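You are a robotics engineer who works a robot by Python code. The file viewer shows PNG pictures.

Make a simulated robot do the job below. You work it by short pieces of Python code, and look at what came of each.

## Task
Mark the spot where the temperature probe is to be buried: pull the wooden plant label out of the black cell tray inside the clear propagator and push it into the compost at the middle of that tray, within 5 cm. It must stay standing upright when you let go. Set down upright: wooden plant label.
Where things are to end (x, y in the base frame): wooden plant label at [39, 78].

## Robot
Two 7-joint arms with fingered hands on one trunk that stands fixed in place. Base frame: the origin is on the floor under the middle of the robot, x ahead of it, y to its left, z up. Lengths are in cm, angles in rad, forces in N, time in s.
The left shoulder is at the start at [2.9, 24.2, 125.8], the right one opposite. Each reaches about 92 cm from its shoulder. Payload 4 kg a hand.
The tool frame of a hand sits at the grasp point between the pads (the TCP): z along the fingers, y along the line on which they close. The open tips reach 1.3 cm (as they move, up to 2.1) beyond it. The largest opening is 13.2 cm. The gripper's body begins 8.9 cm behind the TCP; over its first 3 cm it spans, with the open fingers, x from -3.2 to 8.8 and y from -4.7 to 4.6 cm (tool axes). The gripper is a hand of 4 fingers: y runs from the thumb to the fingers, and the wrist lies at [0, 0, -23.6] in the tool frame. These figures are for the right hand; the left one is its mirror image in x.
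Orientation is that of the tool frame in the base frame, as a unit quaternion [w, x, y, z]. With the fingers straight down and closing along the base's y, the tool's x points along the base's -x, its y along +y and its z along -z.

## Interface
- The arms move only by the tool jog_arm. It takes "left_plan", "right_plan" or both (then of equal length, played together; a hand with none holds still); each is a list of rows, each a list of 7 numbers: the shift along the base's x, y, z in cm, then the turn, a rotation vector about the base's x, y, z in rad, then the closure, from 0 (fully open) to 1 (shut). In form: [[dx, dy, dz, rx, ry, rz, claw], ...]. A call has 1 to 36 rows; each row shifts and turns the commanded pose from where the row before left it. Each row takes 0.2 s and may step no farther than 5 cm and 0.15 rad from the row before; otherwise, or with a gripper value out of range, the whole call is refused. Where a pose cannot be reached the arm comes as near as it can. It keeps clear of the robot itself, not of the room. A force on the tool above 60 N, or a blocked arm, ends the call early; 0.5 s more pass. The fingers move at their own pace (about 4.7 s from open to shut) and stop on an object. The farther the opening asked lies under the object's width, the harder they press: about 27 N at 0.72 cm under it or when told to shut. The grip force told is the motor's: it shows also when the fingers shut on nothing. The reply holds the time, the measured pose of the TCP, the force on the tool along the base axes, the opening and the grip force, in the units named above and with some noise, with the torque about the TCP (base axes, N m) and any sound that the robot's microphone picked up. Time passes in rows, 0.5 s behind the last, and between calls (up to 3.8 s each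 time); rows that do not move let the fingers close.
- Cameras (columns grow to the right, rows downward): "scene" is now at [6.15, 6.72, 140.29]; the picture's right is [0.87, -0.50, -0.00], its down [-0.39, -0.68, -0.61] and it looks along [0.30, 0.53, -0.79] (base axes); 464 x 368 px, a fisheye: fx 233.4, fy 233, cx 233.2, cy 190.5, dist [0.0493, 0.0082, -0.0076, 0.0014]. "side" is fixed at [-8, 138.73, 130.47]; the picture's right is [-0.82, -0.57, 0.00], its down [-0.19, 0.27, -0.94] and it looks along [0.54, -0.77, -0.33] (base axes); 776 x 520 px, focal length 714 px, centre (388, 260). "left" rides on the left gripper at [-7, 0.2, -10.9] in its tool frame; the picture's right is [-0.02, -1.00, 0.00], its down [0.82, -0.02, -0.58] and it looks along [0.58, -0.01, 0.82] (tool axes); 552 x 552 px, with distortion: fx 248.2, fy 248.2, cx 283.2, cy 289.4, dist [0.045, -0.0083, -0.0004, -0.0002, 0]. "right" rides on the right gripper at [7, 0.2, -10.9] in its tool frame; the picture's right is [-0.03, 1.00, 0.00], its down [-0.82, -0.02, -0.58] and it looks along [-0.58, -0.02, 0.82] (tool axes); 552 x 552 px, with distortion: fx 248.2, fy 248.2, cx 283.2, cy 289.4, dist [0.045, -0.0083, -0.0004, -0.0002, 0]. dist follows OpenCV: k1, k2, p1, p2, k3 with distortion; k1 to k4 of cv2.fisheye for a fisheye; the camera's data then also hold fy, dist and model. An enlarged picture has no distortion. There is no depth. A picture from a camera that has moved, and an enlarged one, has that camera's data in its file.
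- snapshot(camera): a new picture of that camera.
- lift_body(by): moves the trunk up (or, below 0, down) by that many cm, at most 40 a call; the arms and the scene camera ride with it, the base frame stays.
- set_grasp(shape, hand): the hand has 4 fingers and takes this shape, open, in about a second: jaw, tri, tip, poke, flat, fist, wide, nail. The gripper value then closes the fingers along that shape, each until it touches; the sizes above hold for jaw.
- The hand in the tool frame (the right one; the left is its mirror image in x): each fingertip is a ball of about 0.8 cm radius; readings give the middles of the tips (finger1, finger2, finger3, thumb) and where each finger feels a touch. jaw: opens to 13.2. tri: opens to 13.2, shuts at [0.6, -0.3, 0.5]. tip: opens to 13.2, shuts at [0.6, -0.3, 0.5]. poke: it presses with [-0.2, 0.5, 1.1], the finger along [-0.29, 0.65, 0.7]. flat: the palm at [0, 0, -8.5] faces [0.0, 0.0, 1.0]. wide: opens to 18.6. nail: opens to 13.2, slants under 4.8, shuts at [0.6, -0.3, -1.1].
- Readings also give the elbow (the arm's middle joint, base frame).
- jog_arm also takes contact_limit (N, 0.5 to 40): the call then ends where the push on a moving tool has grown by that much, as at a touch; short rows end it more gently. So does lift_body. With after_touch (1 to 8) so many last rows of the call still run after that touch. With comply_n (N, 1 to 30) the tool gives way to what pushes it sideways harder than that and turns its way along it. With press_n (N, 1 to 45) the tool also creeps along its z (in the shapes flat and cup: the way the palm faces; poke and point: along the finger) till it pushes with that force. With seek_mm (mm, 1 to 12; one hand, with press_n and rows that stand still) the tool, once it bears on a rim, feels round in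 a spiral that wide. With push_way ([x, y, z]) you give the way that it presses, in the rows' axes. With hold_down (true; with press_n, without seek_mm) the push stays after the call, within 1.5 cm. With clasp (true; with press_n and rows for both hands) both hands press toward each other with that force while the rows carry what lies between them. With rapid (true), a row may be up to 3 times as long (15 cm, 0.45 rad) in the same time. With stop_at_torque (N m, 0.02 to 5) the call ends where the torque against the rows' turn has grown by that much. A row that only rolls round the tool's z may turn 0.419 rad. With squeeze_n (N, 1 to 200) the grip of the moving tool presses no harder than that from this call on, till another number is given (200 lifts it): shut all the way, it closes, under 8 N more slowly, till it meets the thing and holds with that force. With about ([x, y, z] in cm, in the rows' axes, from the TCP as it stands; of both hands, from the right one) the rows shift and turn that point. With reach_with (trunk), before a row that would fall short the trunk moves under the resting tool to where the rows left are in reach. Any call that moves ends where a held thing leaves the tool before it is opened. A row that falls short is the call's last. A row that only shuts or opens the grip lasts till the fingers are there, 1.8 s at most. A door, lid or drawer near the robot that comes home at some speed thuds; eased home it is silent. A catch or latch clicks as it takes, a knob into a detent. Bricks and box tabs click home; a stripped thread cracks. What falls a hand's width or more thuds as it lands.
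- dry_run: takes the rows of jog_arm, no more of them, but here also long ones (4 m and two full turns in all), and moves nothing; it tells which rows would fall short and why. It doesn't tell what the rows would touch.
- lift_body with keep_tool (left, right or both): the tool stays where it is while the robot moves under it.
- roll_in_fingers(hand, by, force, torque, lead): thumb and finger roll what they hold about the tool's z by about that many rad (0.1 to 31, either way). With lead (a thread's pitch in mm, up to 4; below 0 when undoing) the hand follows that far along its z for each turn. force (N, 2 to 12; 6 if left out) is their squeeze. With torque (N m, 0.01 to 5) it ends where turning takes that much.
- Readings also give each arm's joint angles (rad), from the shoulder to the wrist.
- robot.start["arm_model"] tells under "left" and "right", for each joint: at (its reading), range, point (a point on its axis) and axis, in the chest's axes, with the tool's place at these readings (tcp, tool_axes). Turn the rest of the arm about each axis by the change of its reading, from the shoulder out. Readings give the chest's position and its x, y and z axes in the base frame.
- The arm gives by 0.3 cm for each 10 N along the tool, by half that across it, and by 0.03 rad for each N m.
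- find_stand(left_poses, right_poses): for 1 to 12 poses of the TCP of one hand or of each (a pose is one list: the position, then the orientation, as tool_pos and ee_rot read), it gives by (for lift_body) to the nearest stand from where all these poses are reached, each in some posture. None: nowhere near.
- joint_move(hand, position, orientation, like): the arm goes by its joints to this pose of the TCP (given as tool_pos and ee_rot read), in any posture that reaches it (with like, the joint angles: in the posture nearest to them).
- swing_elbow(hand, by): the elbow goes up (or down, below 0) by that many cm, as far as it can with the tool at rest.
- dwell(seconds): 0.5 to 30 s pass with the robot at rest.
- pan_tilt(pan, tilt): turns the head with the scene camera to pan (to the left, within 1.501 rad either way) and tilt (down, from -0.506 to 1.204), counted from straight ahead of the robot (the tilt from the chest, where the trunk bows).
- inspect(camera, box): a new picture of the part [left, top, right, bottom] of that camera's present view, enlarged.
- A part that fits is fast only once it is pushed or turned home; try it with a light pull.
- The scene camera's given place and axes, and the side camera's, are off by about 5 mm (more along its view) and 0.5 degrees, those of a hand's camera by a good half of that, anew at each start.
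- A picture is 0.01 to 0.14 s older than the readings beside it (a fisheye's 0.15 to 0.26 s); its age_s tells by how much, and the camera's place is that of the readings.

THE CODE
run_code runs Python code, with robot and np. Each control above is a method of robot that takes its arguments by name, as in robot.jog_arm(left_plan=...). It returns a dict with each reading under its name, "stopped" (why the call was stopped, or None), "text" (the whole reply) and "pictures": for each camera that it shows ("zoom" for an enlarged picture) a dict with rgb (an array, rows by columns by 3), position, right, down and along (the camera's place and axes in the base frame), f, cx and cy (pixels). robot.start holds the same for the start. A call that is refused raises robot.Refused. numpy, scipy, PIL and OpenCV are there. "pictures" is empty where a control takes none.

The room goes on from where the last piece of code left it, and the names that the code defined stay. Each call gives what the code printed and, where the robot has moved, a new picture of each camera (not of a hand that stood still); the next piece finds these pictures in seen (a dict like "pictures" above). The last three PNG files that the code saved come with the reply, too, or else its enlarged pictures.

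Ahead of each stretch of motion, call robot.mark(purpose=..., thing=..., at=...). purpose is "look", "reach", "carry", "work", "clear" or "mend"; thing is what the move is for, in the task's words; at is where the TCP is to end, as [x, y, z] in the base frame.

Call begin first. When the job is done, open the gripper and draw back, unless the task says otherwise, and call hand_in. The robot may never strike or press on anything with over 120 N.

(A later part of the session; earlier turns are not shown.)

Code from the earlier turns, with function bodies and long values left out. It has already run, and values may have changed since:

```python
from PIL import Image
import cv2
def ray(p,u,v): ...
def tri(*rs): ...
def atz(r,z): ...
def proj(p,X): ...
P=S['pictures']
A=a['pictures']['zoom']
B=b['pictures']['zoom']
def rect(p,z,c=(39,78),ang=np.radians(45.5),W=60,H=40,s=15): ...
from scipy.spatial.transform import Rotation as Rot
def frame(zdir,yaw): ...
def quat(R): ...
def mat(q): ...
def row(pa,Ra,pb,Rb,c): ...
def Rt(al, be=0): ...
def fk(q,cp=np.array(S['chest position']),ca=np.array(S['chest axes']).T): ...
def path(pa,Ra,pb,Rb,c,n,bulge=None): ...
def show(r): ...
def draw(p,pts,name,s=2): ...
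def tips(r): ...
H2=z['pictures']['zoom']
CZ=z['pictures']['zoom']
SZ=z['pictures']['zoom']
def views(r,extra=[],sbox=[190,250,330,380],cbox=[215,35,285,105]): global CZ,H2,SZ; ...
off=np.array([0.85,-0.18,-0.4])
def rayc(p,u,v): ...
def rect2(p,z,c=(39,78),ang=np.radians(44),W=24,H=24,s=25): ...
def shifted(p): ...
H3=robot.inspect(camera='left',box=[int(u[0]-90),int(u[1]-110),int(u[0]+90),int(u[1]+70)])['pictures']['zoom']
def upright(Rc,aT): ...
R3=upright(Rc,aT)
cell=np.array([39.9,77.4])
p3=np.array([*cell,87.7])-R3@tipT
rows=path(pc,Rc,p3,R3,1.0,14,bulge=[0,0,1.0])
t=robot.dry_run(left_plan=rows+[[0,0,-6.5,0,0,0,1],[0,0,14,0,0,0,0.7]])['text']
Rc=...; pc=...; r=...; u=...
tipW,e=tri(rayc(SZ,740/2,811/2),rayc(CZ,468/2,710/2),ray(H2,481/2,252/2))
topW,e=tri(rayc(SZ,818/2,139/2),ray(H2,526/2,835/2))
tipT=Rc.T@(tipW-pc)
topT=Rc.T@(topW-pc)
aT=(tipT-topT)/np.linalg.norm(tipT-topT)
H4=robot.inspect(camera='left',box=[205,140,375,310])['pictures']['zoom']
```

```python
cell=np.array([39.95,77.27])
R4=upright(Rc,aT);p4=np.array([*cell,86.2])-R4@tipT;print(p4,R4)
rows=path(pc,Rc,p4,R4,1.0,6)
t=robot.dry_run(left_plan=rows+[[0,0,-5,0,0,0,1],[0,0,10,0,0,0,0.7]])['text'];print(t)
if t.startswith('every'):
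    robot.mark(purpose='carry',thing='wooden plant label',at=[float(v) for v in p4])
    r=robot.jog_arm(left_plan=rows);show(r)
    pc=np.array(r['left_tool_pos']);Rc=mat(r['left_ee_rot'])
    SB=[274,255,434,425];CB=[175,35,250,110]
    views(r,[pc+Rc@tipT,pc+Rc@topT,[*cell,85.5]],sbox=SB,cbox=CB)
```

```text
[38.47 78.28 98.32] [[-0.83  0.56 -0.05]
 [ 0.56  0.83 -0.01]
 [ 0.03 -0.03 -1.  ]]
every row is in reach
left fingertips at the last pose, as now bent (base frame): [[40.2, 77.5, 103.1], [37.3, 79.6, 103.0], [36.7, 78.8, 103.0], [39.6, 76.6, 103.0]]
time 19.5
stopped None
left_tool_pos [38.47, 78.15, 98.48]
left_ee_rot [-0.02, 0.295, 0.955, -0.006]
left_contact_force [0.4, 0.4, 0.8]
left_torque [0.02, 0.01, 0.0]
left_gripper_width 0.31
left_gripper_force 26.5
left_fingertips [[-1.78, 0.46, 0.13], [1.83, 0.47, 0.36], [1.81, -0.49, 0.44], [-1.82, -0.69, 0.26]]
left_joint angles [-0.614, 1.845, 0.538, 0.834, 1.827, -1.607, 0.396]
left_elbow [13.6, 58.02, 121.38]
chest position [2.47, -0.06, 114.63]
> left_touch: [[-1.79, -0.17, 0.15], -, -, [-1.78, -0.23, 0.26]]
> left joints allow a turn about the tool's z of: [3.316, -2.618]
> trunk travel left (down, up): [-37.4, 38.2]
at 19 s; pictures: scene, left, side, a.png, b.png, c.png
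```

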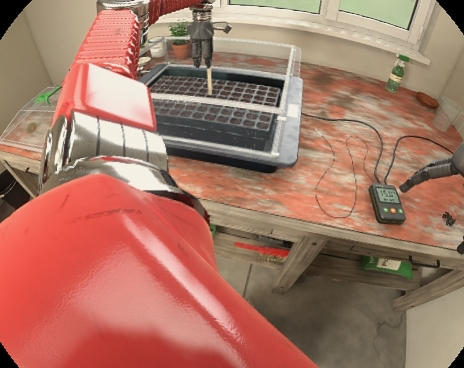

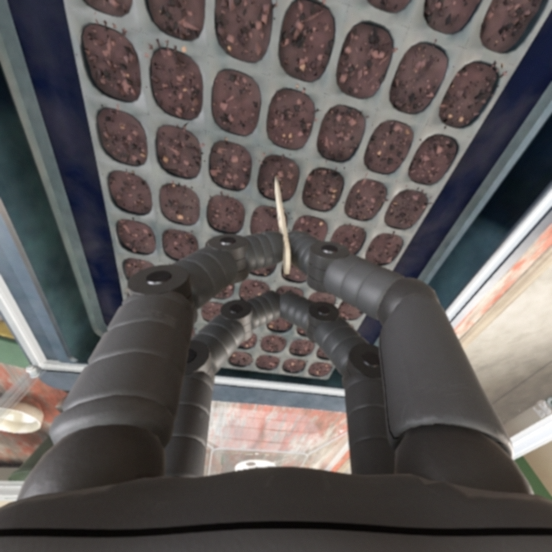

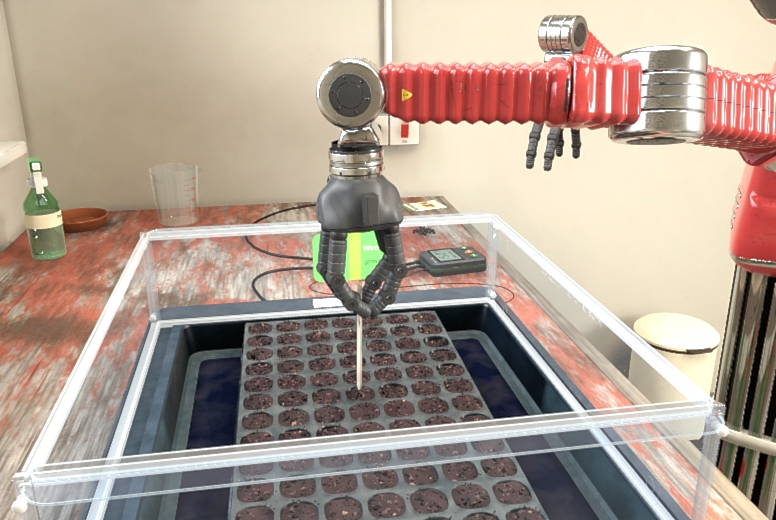

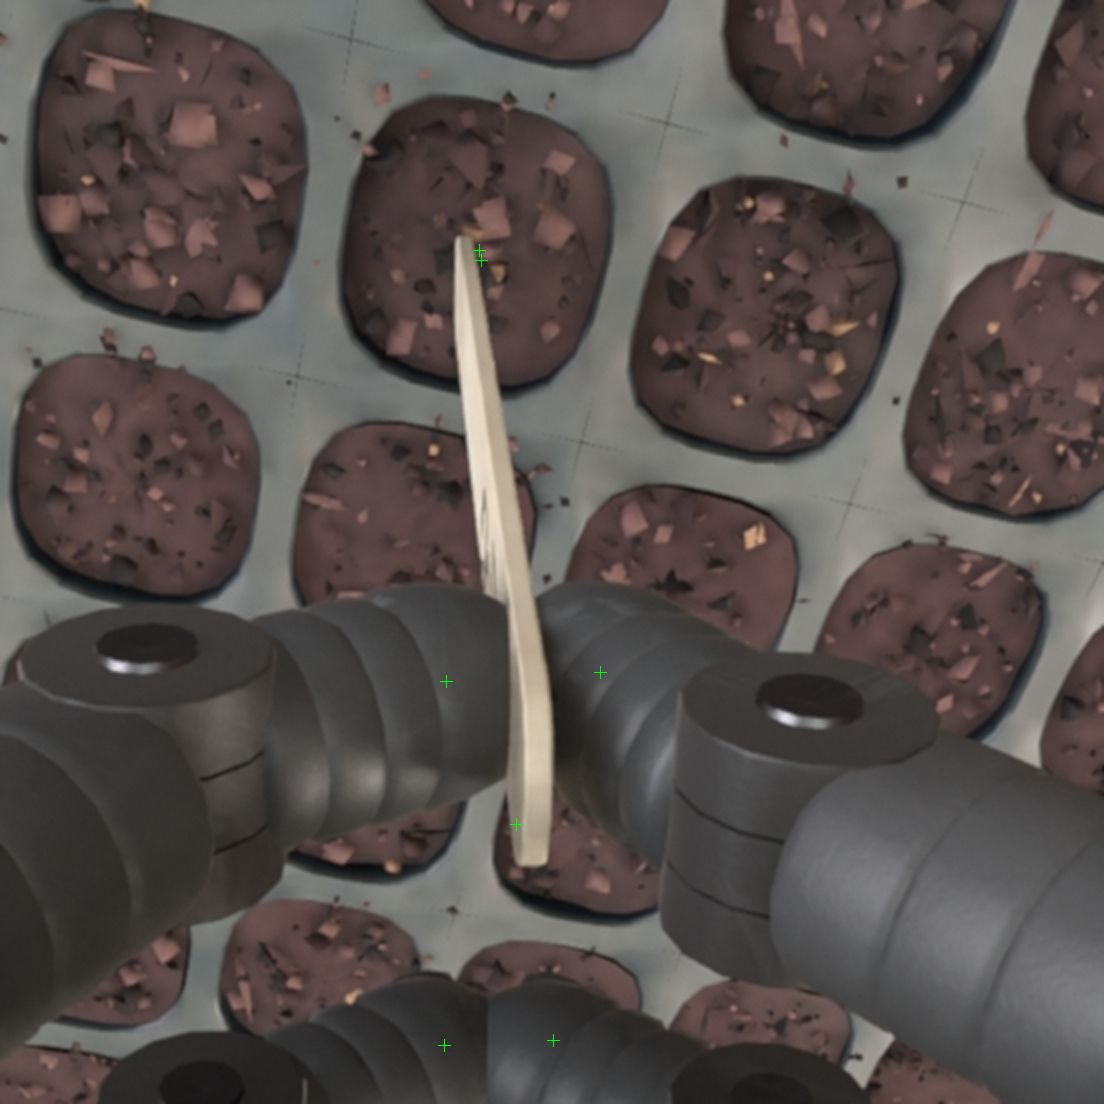

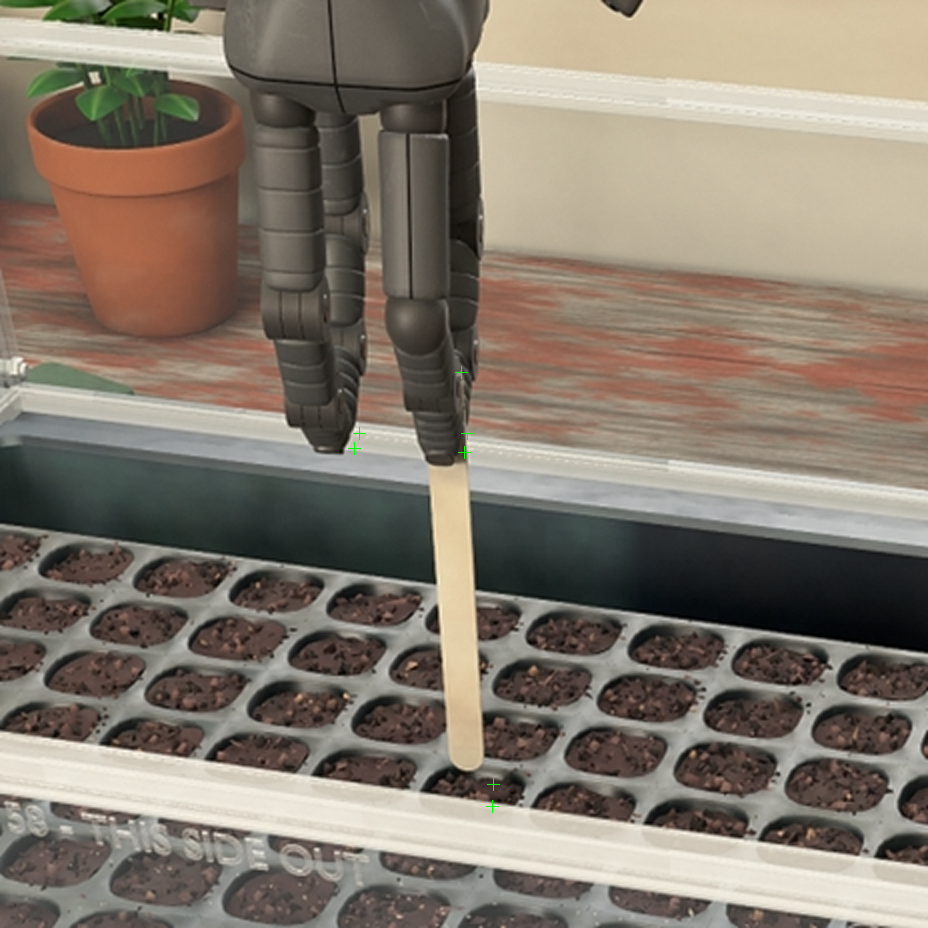

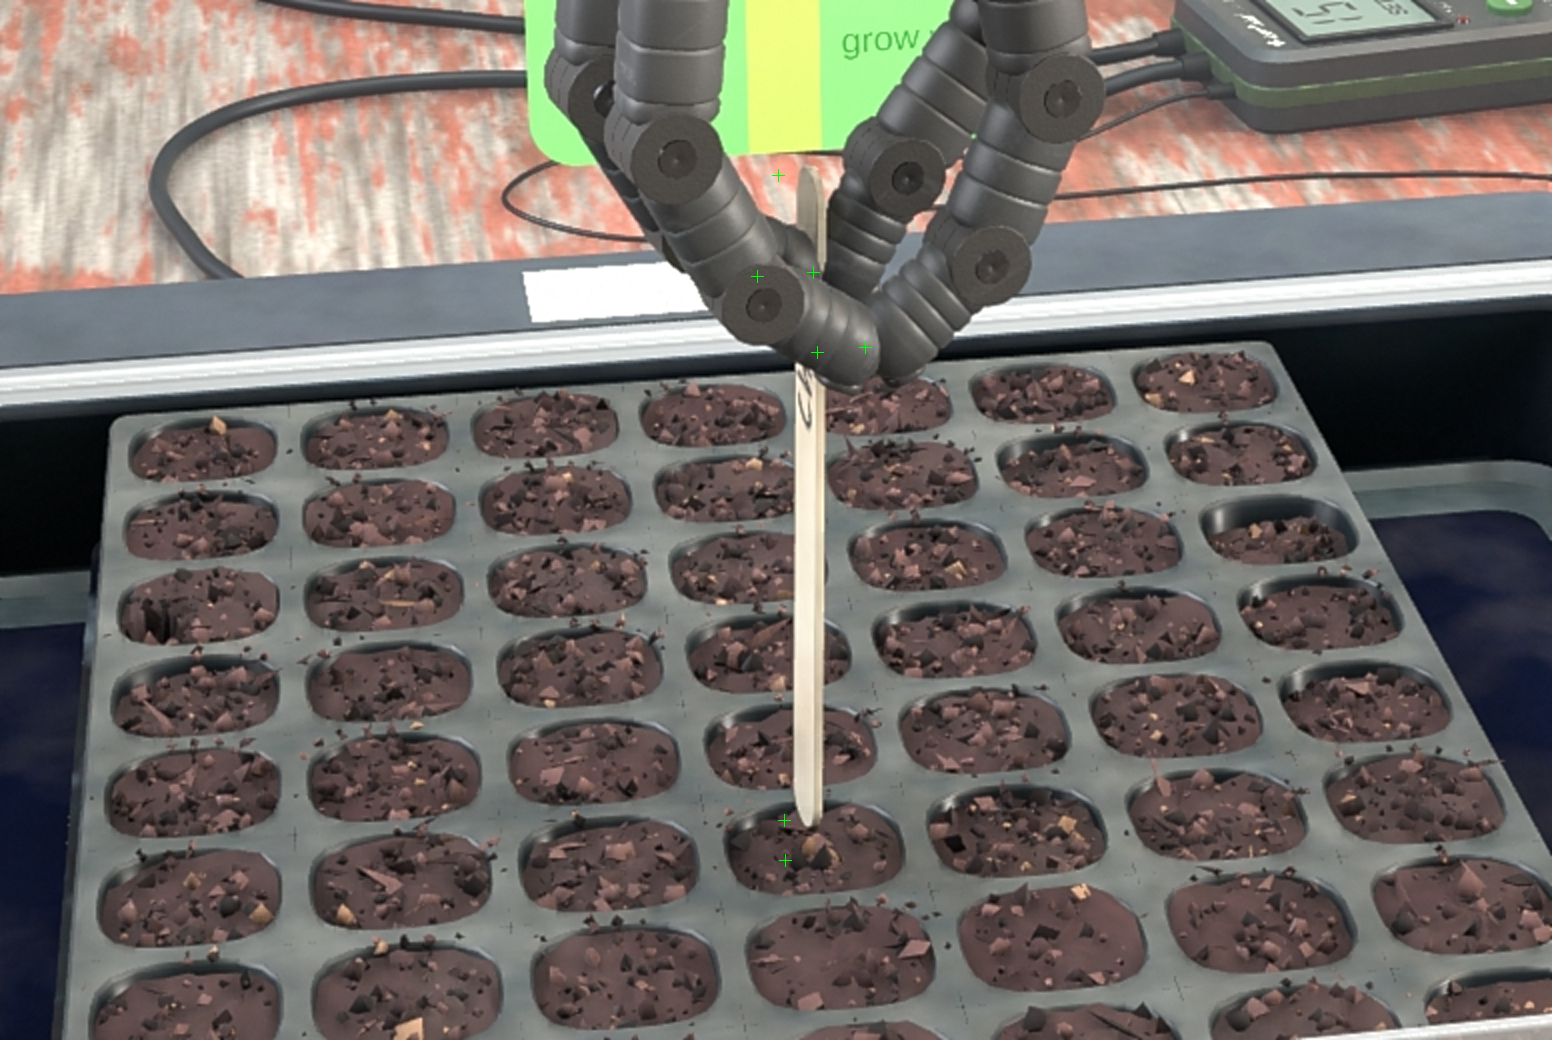

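```python
p5=pc+[0.07,0.1,-4.3]
robot.mark(purpose='work',thing='wooden plant label',at=[float(v) for v in p5])
rows=path(pc,Rc,p5,Rc,1.0,12)+[[0,0,0,0,0,0,1.0]]*2
r=robot.jog_arm(left_plan=rows,contact_limit=10);show(r)
pc=np.array(r['left_tool_pos']);Rc=mat(r['left_ee_rot'])
views(r,[pc+Rc@tipT,pc+Rc@topT,[*cell,85.5]],sbox=SB,cbox=CB)
```

```text
time 22.4
stopped None
left_tool_pos [38.51, 78.25, 94.14]
left_ee_rot [-0.02, 0.295, 0.955, -0.009]
left_contact_force [1.0, -0.5, 1.2]
left_torque [0.01, 0.0, -0.03]
left_gripper_width 0.34
left_gripper_force 27.0
left_fingertips [[-1.78, 0.46, 0.13], [1.83, 0.47, 0.36], [1.81, -0.49, 0.44], [-1.87, -0.64, 0.26]]
left_joint angles [-0.714, 1.831, 0.534, 0.84, 1.878, -1.518, 0.391]
left_elbow [14.07, 57.99, 120.05]
chest position [2.48, -0.07, 114.63]
> left_mean force: [-0.12, 0.01, 2.03]
> left_touch: [[-1.77, -0.11, 0.12], -, -, [-1.9, -0.28, 0.28]]
> left joints allow a turn about the tool's z of: [3.316, -2.618]
> trunk travel left (down, up): [-37.4, 38.2]
at 22 s; pictures: scene, left, side, a.png, b.png, c.png
```

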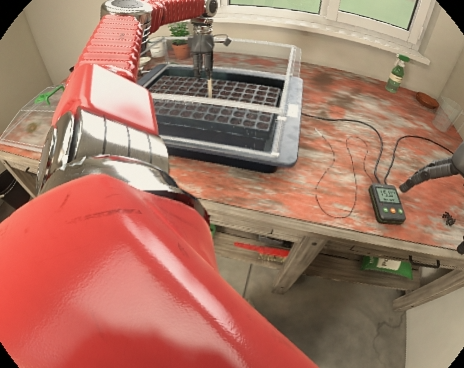

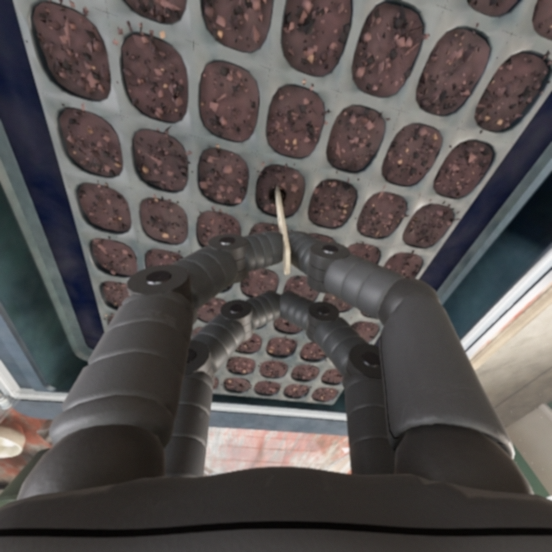

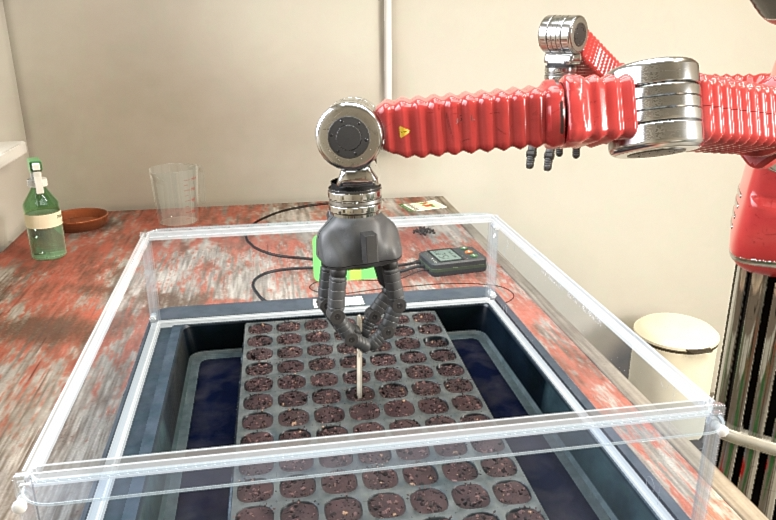

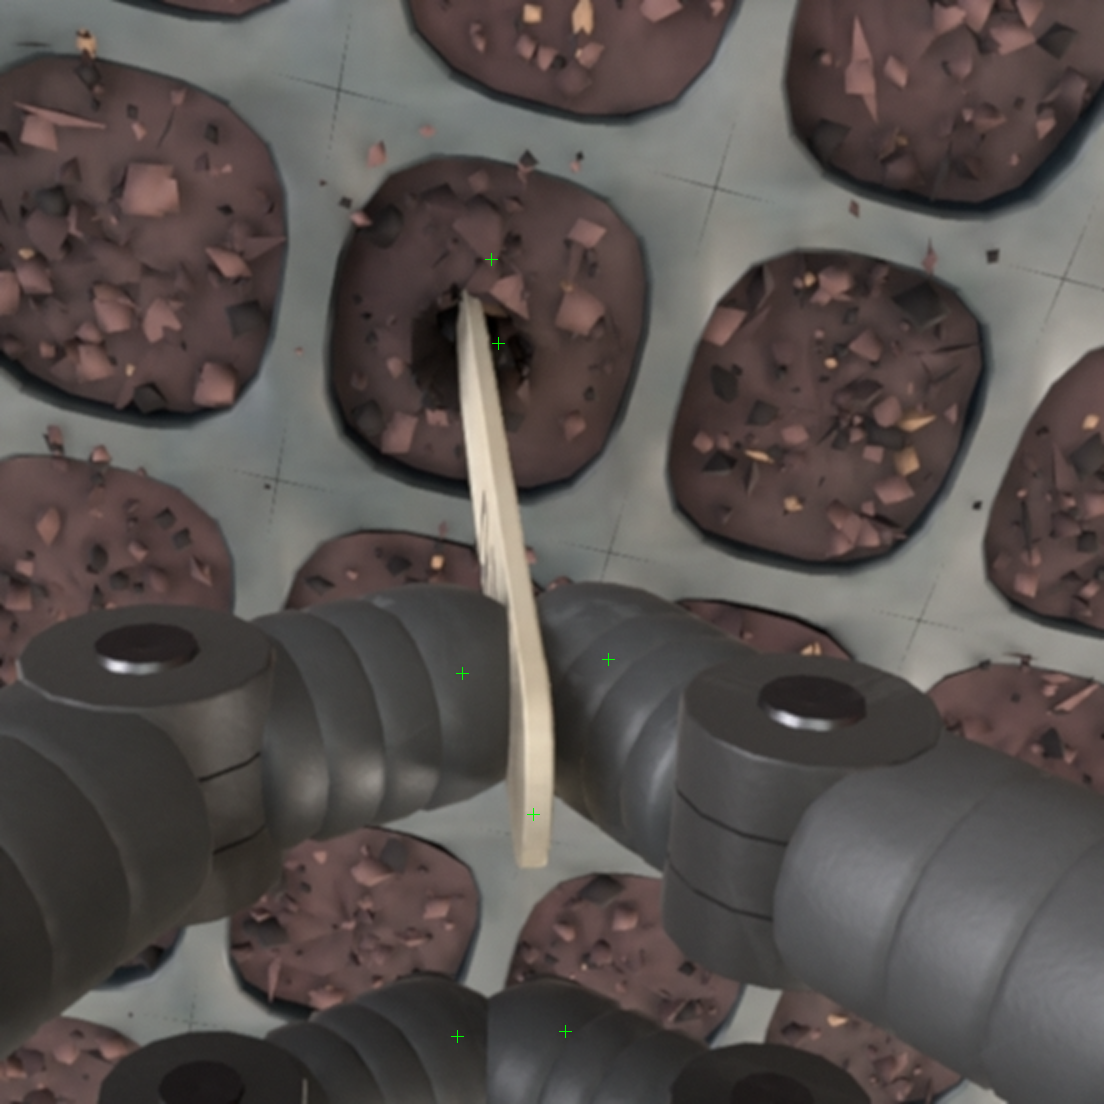

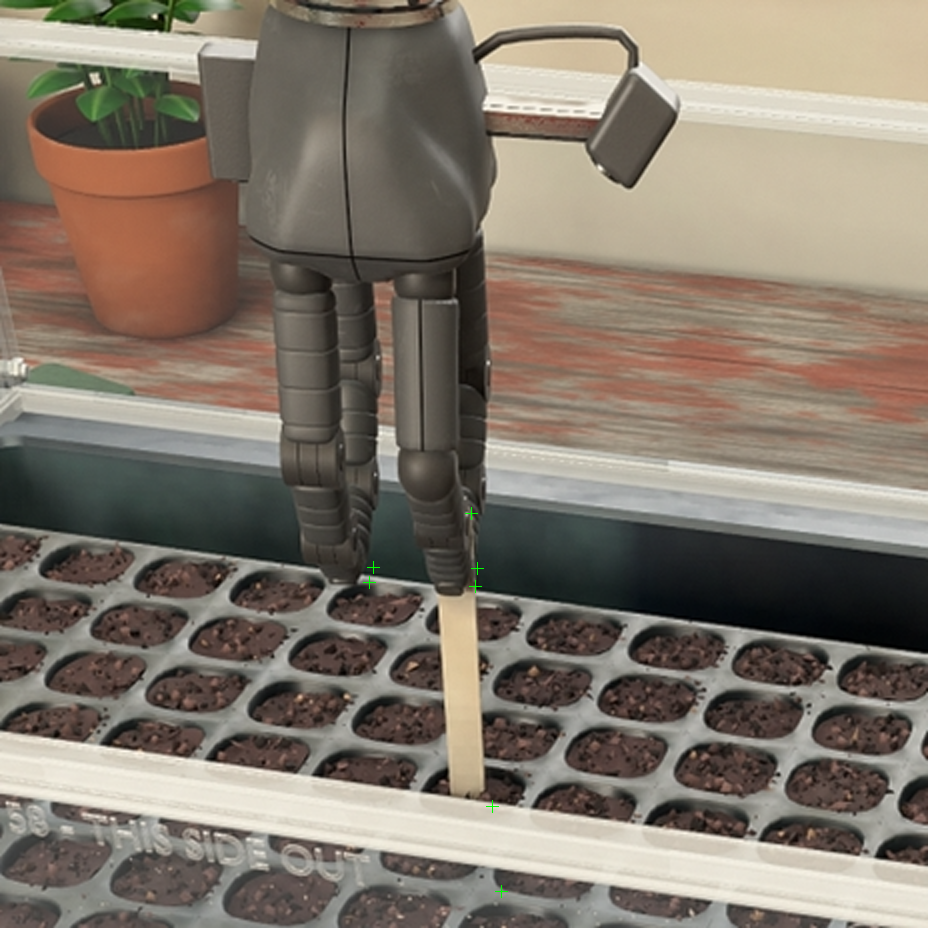

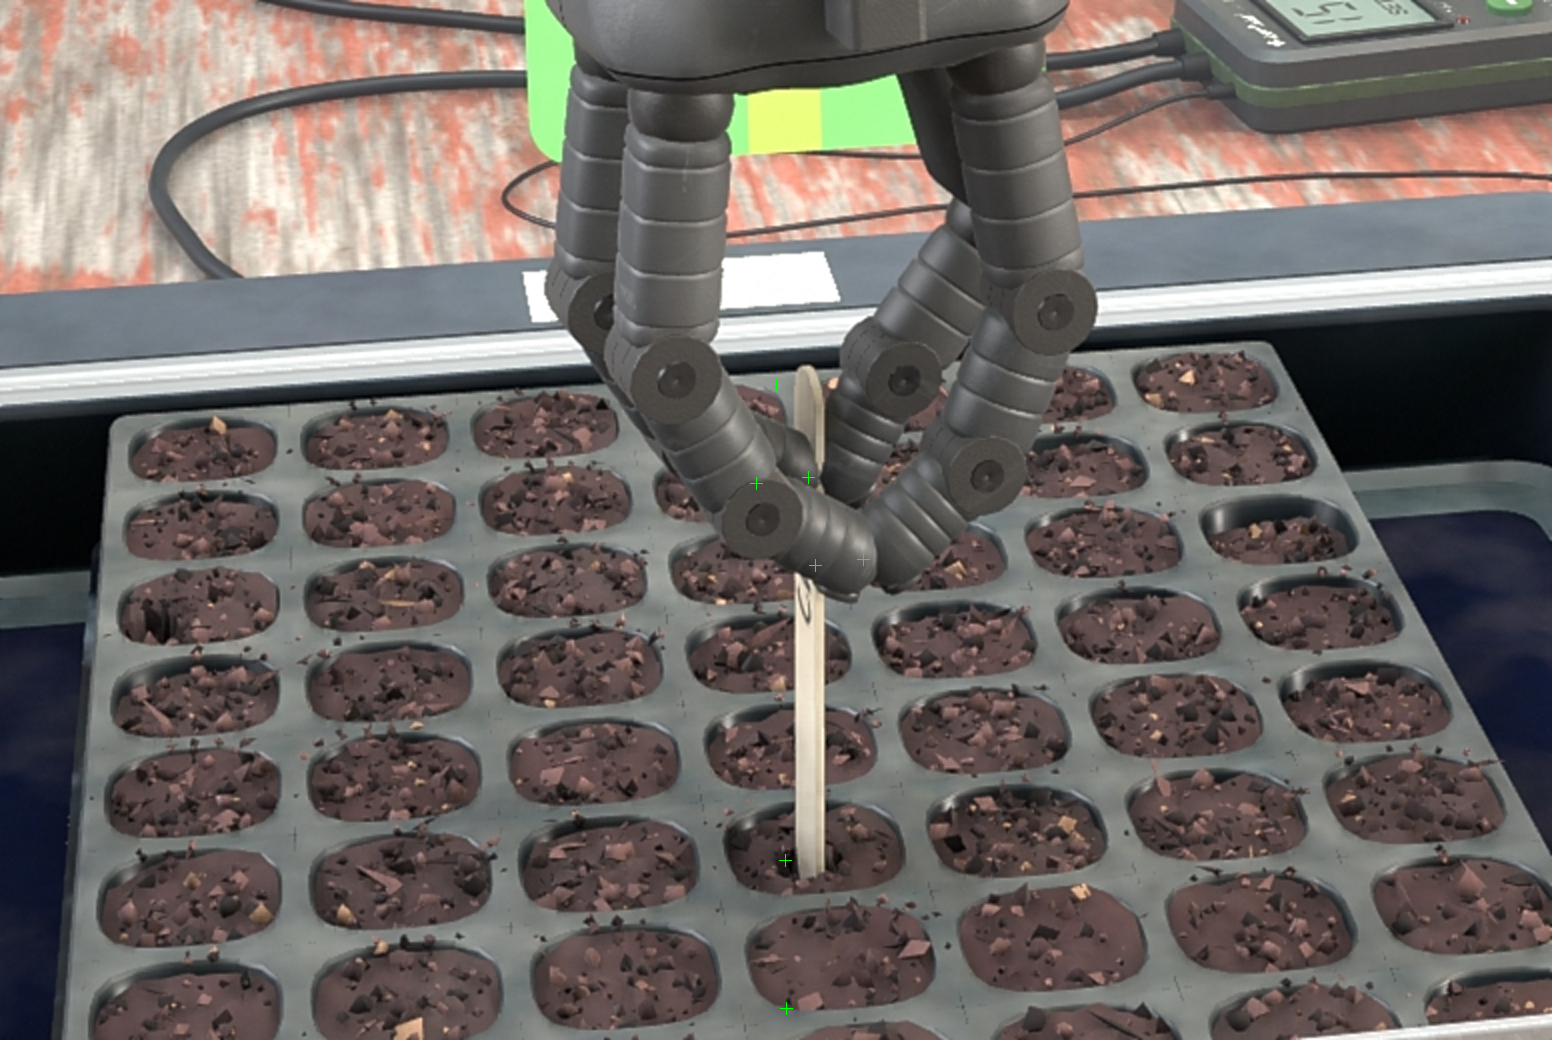

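```python
robot.mark(purpose='clear',thing='wooden plant label',at=[float(v) for v in pc])
r=robot.jog_arm(left_plan=[[0,0,0,0,0,0,0.78]]);show(r)
pc=np.array(r['left_tool_pos']);Rc=mat(r['left_ee_rot'])
views(r,[pc+Rc@topT,[*cell,85.5]],sbox=SB,cbox=CB)
s=np.linspace(0,1,17);s=3*s**2-2*s**3
ctrl=np.array([[0,0,0],[0,0,9],[0,0,16],[-4,-9,18.]])
pts=np.array([(1-k)**3*ctrl[0]+3*k*(1-k)**2*ctrl[1]+3*k*k*(1-k)*ctrl[2]+k**3*ctrl[3] for k in s])
out=[[*map(float,pts[i+1]-pts[i]),0,0,0,0.0] for i in range(16)]
print(robot.dry_run(left_plan=out)['text'])
```

```text
time 24.0
stopped None
left_tool_pos [38.47, 78.35, 94.19]
left_ee_rot [-0.021, 0.294, 0.955, -0.009]
left_contact_force [0.3, -0.2, 0.0]
left_torque [0.03, 0.03, 0.01]
left_gripper_width 2.82
left_gripper_force 0.1
left_fingertips [[-1.79, 2.23, 0.51], [1.8, 2.17, 0.49], [1.82, -2.17, 0.53], [-1.93, -2.3, 0.51]]
left_joint angles [-0.716, 1.831, 0.532, 0.84, 1.878, -1.518, 0.391]
left_elbow [14.07, 57.99, 120.05]
chest position [2.49, -0.06, 114.63]
> left_mean force: [0.17, -0.04, 0.67]
> left joints allow a turn about the tool's z of: [3.316, -2.618]
> trunk travel left (down, up): [-37.4, 38.2]
every row is in reach
left fingertips at the last pose, as now bent (base frame): [[37.3, 70.1, 111.5], [34.3, 72.1, 111.6], [31.8, 68.5, 111.7], [34.8, 66.3, 111.6]]
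at 24 s; pictures: scene, left, side, a.png, b.png, c.png
```

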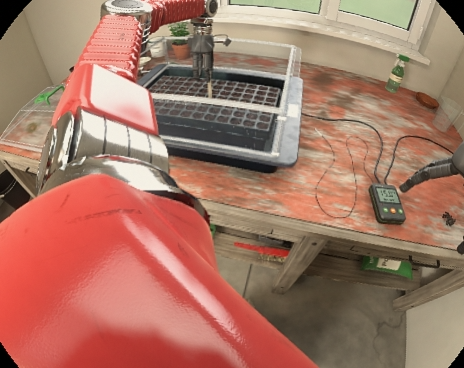

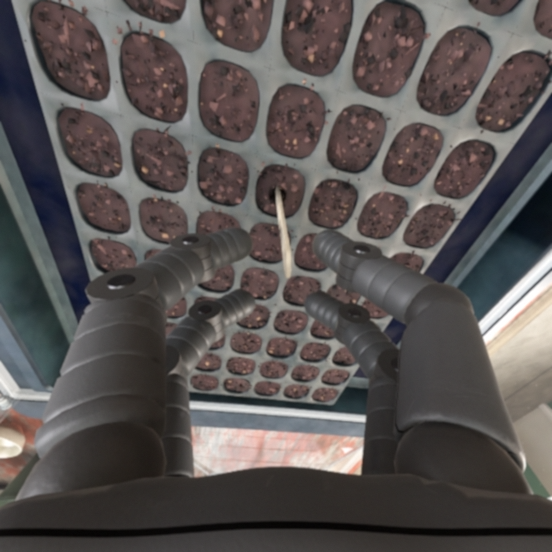

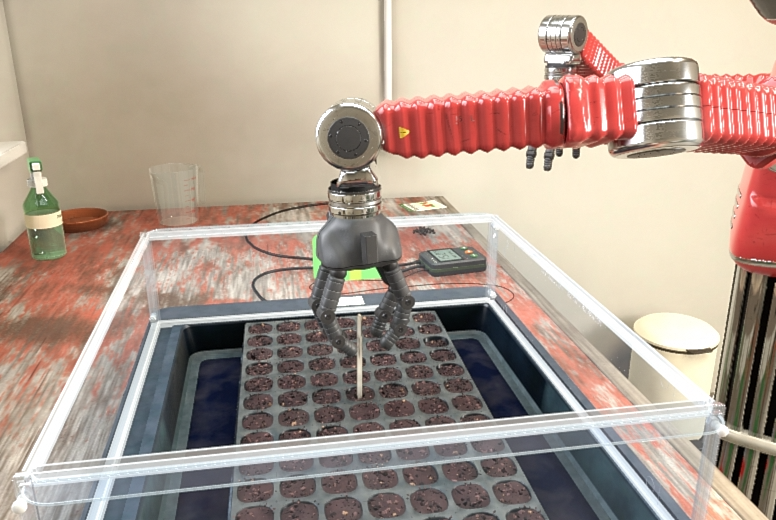

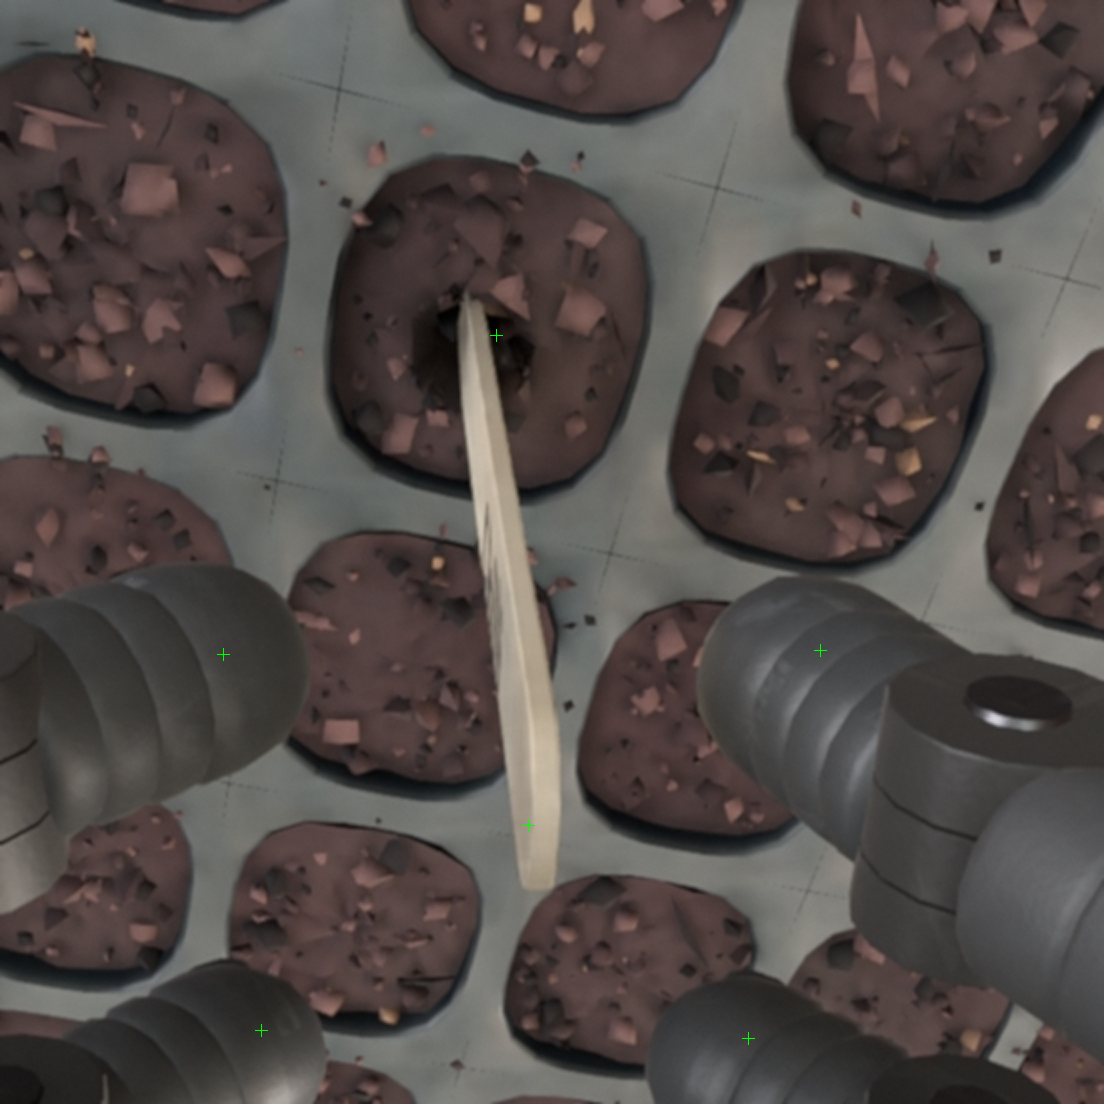

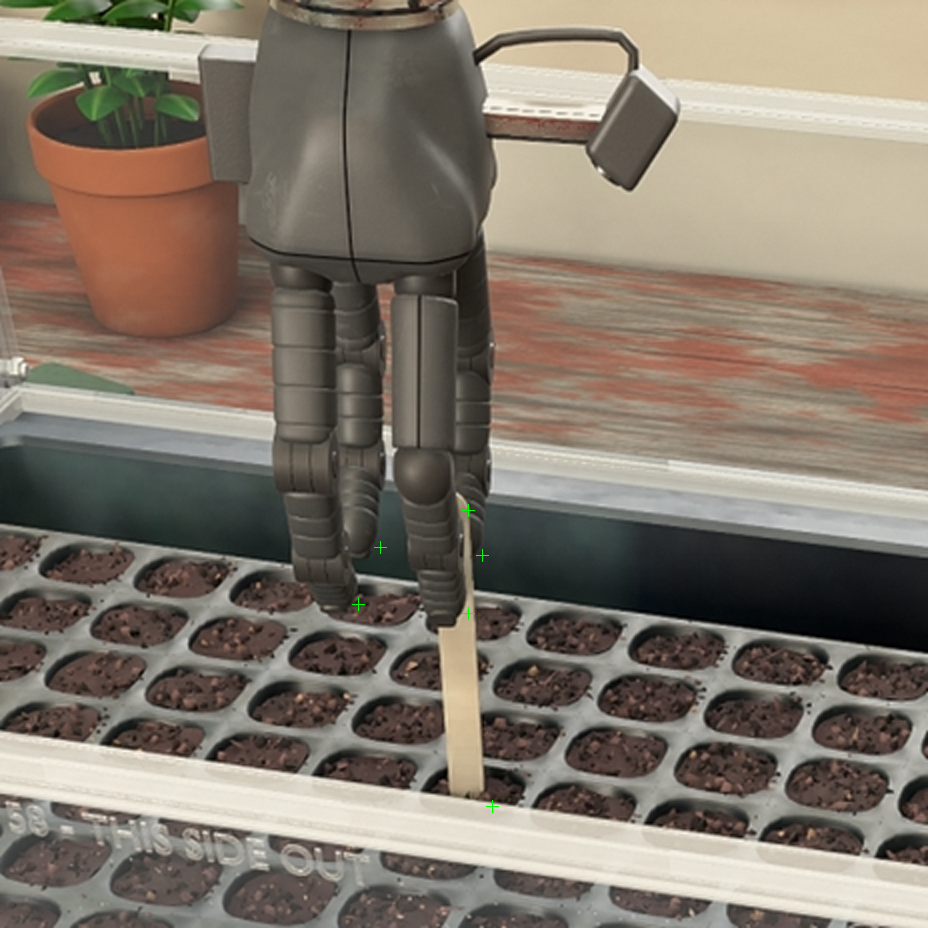

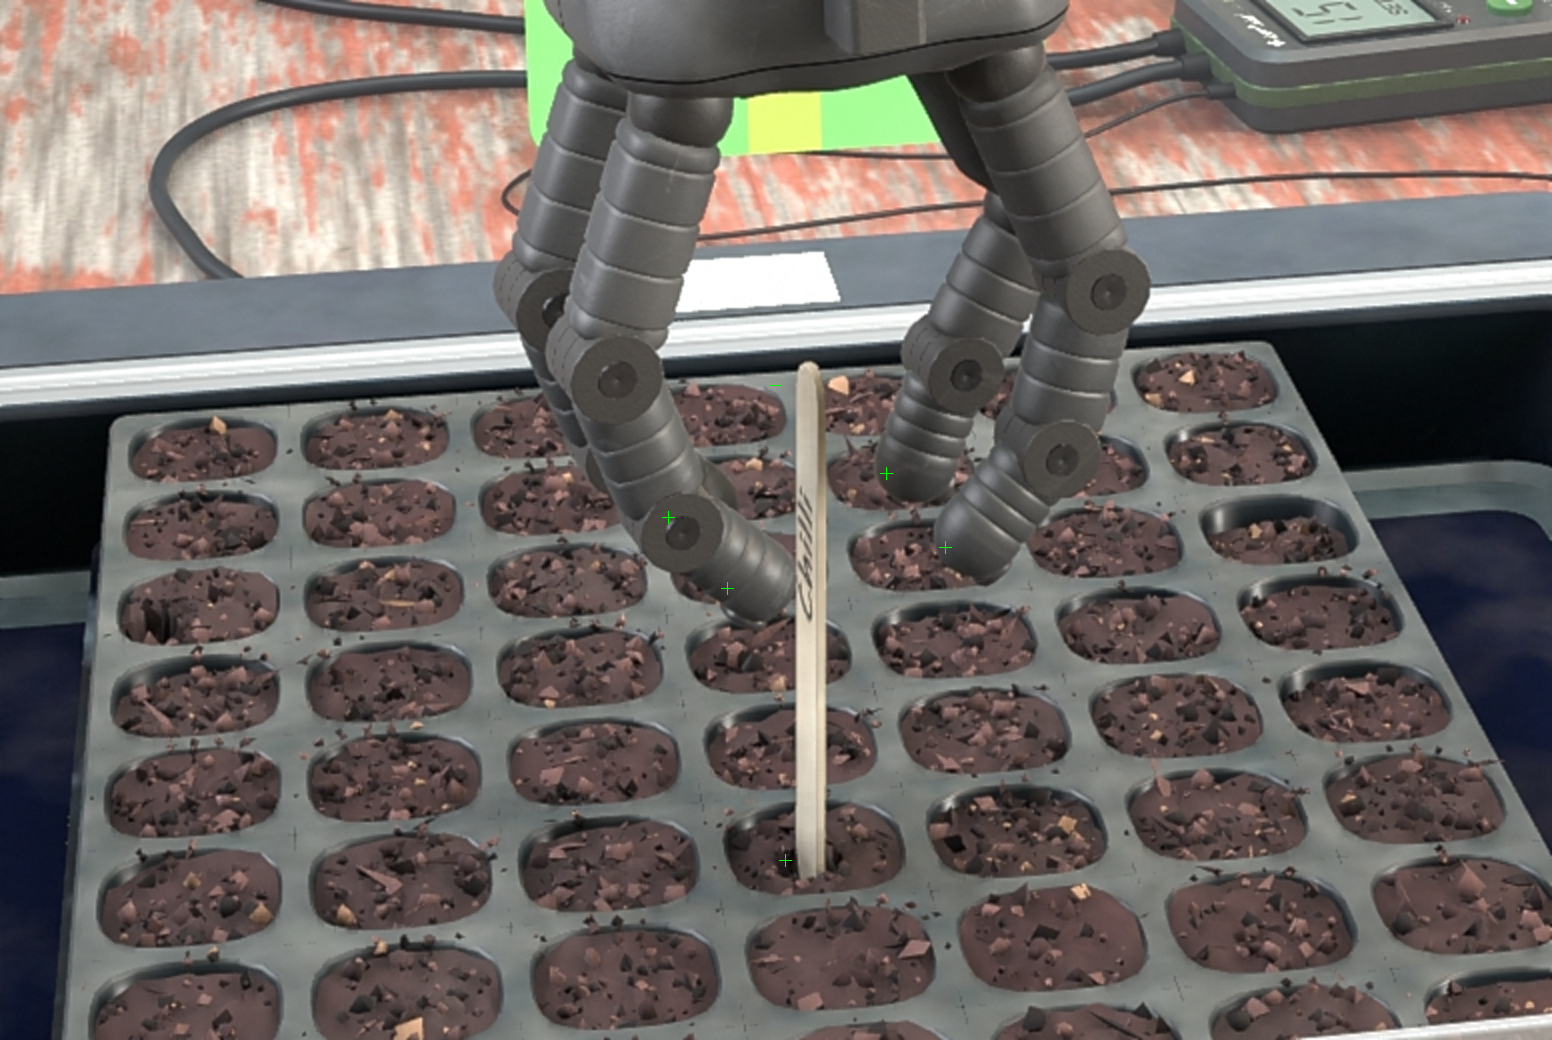

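```python
robot.mark(purpose='clear',thing='wooden plant label',at=[float(v) for v in pc+ctrl[3]])
r=robot.jog_arm(left_plan=out);show(r)
CZ=robot.inspect(camera='scene',box=CB)['pictures']['zoom'];draw(CZ,[],'b.png')
SZ=robot.inspect(camera='side',box=SB)['pictures']['zoom'];draw(SZ,[],'c.png')
```

```text
time 27.6
stopped None
left_tool_pos [34.41, 69.26, 112.03]
left_ee_rot [-0.019, 0.295, 0.955, -0.009]
left_contact_force [0.4, 0.2, 0.4]
left_torque [0.0, 0.0, -0.02]
left_gripper_width 13.15
left_gripper_force 0.0
left_fingertips [[-1.86, 7.33, 0.5], [1.86, 7.37, 0.46], [1.76, -7.36, 0.48], [-1.88, -7.35, 0.47]]
left_joint angles [0.169, 1.84, 0.185, 1.255, 1.747, -1.941, 0.702]
left_elbow [6.48, 58.17, 124.66]
chest position [2.52, -0.04, 114.85]
> left joints allow a turn about the tool's z of: [3.665, -2.269]
> trunk travel left (down, up): [-37.4, 38.2]
at 28 s; pictures: scene, left, side, b.png, c.png
```

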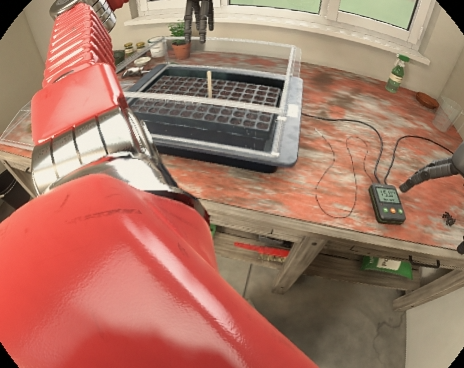

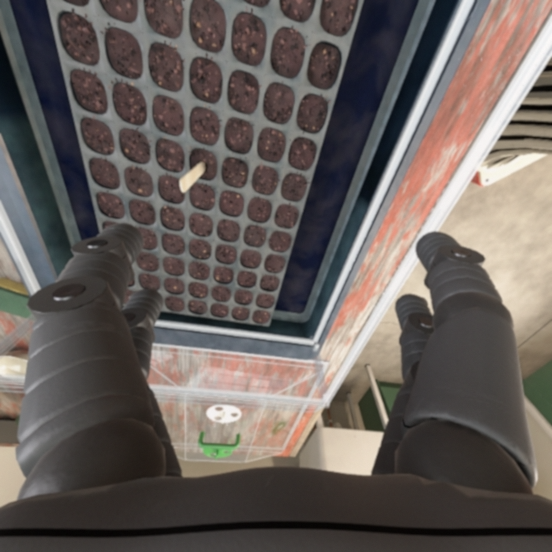

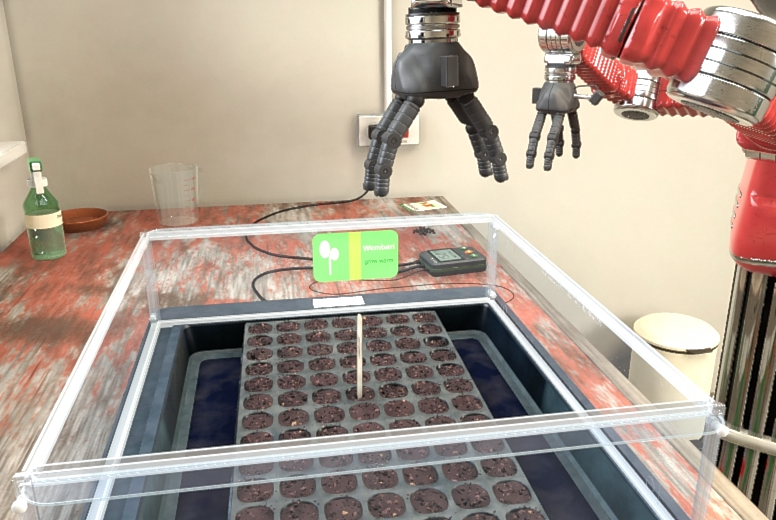

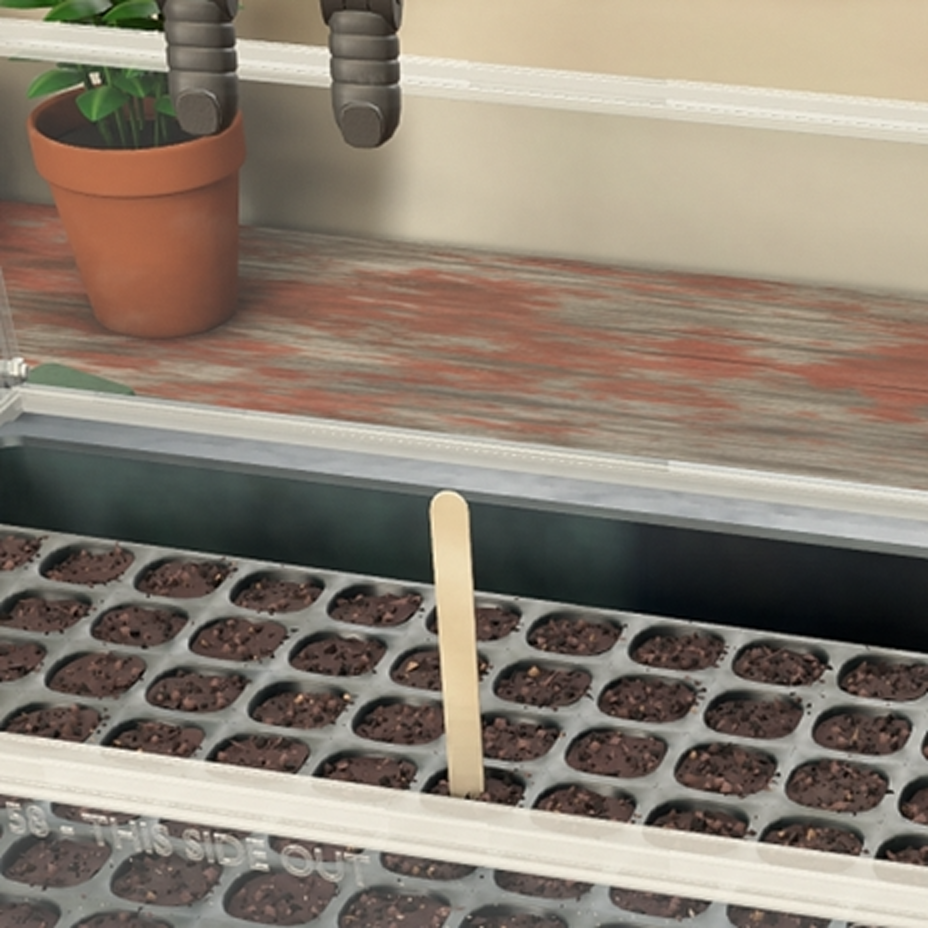

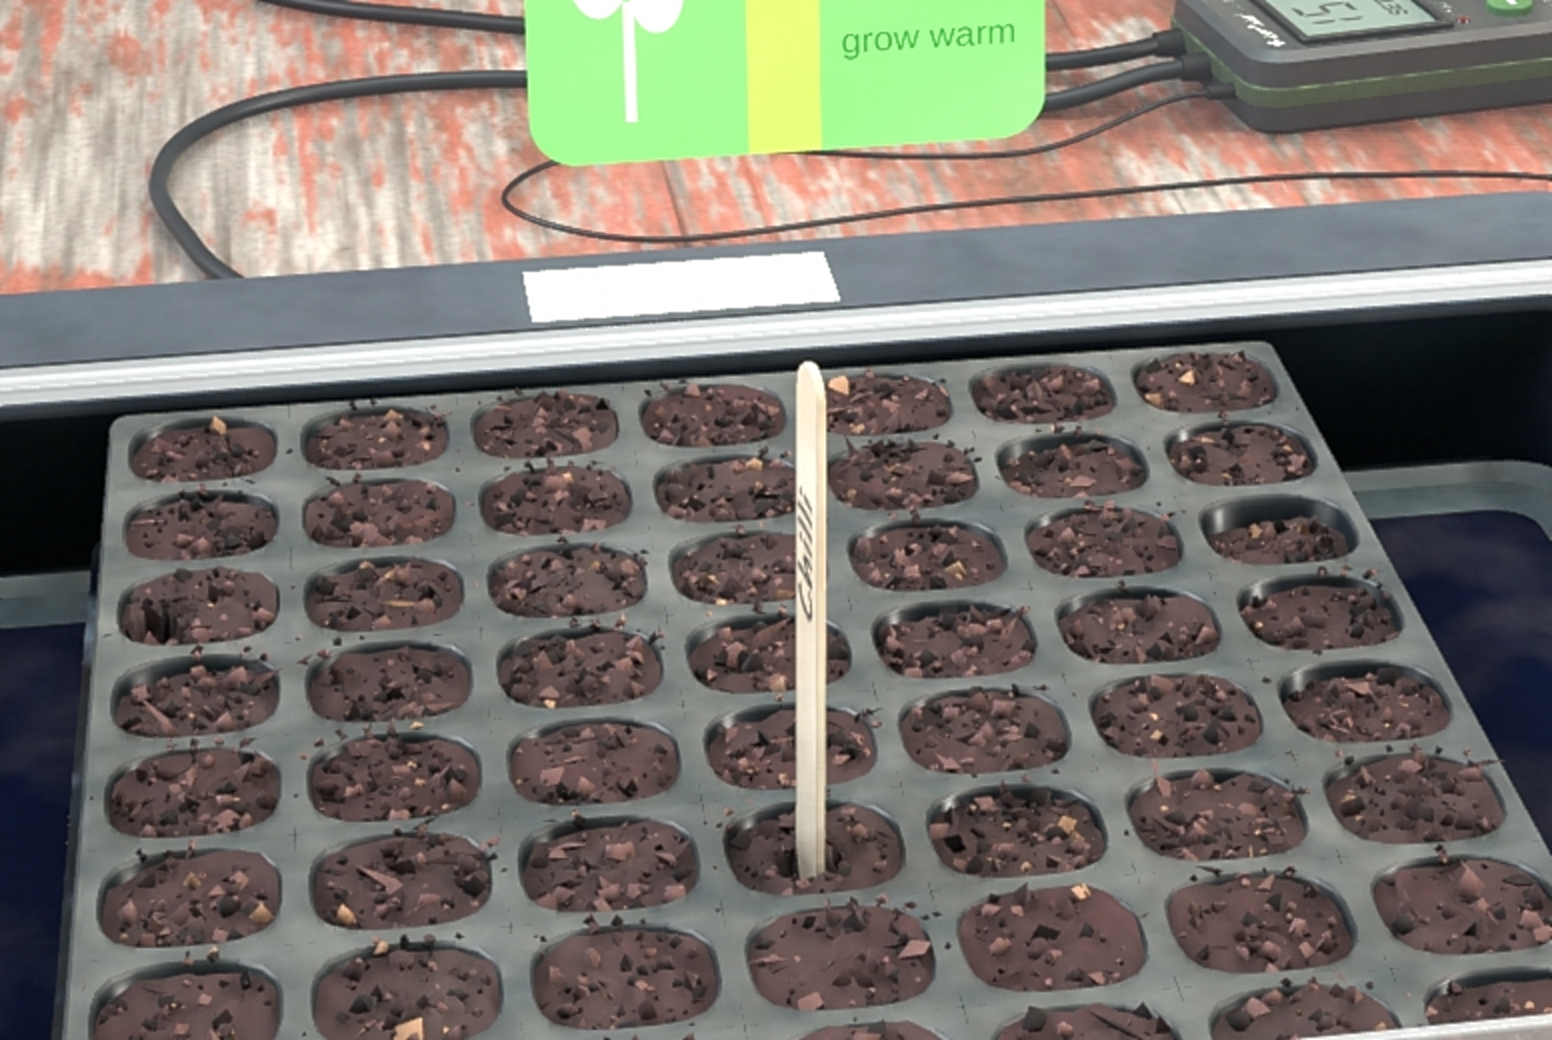

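```python
t_,e1=tri(rayc(SZ,809/2,362/2),rayc(CZ,449/2,490/2));b_,e2=tri(rayc(SZ,811/2,868/2),rayc(CZ,467/2,793/2))
v=t_-b_;print(t_,b_,e1,e2,'lean',np.degrees(np.arccos(v[2]/np.linalg.norm(v))),'off',np.linalg.norm(b_[:2]-[39,78]))
```

```text
[40.04 77.16 96.37] [39.89 77.57 85.57] [0.12, 0.12] [0.15, 0.15] lean 2.3127417525543117 off 0.9910715582829236
at 28 s; pictures: none, as the robot has not moved
```

Request:
hand_in()

```text
Handed in.
```

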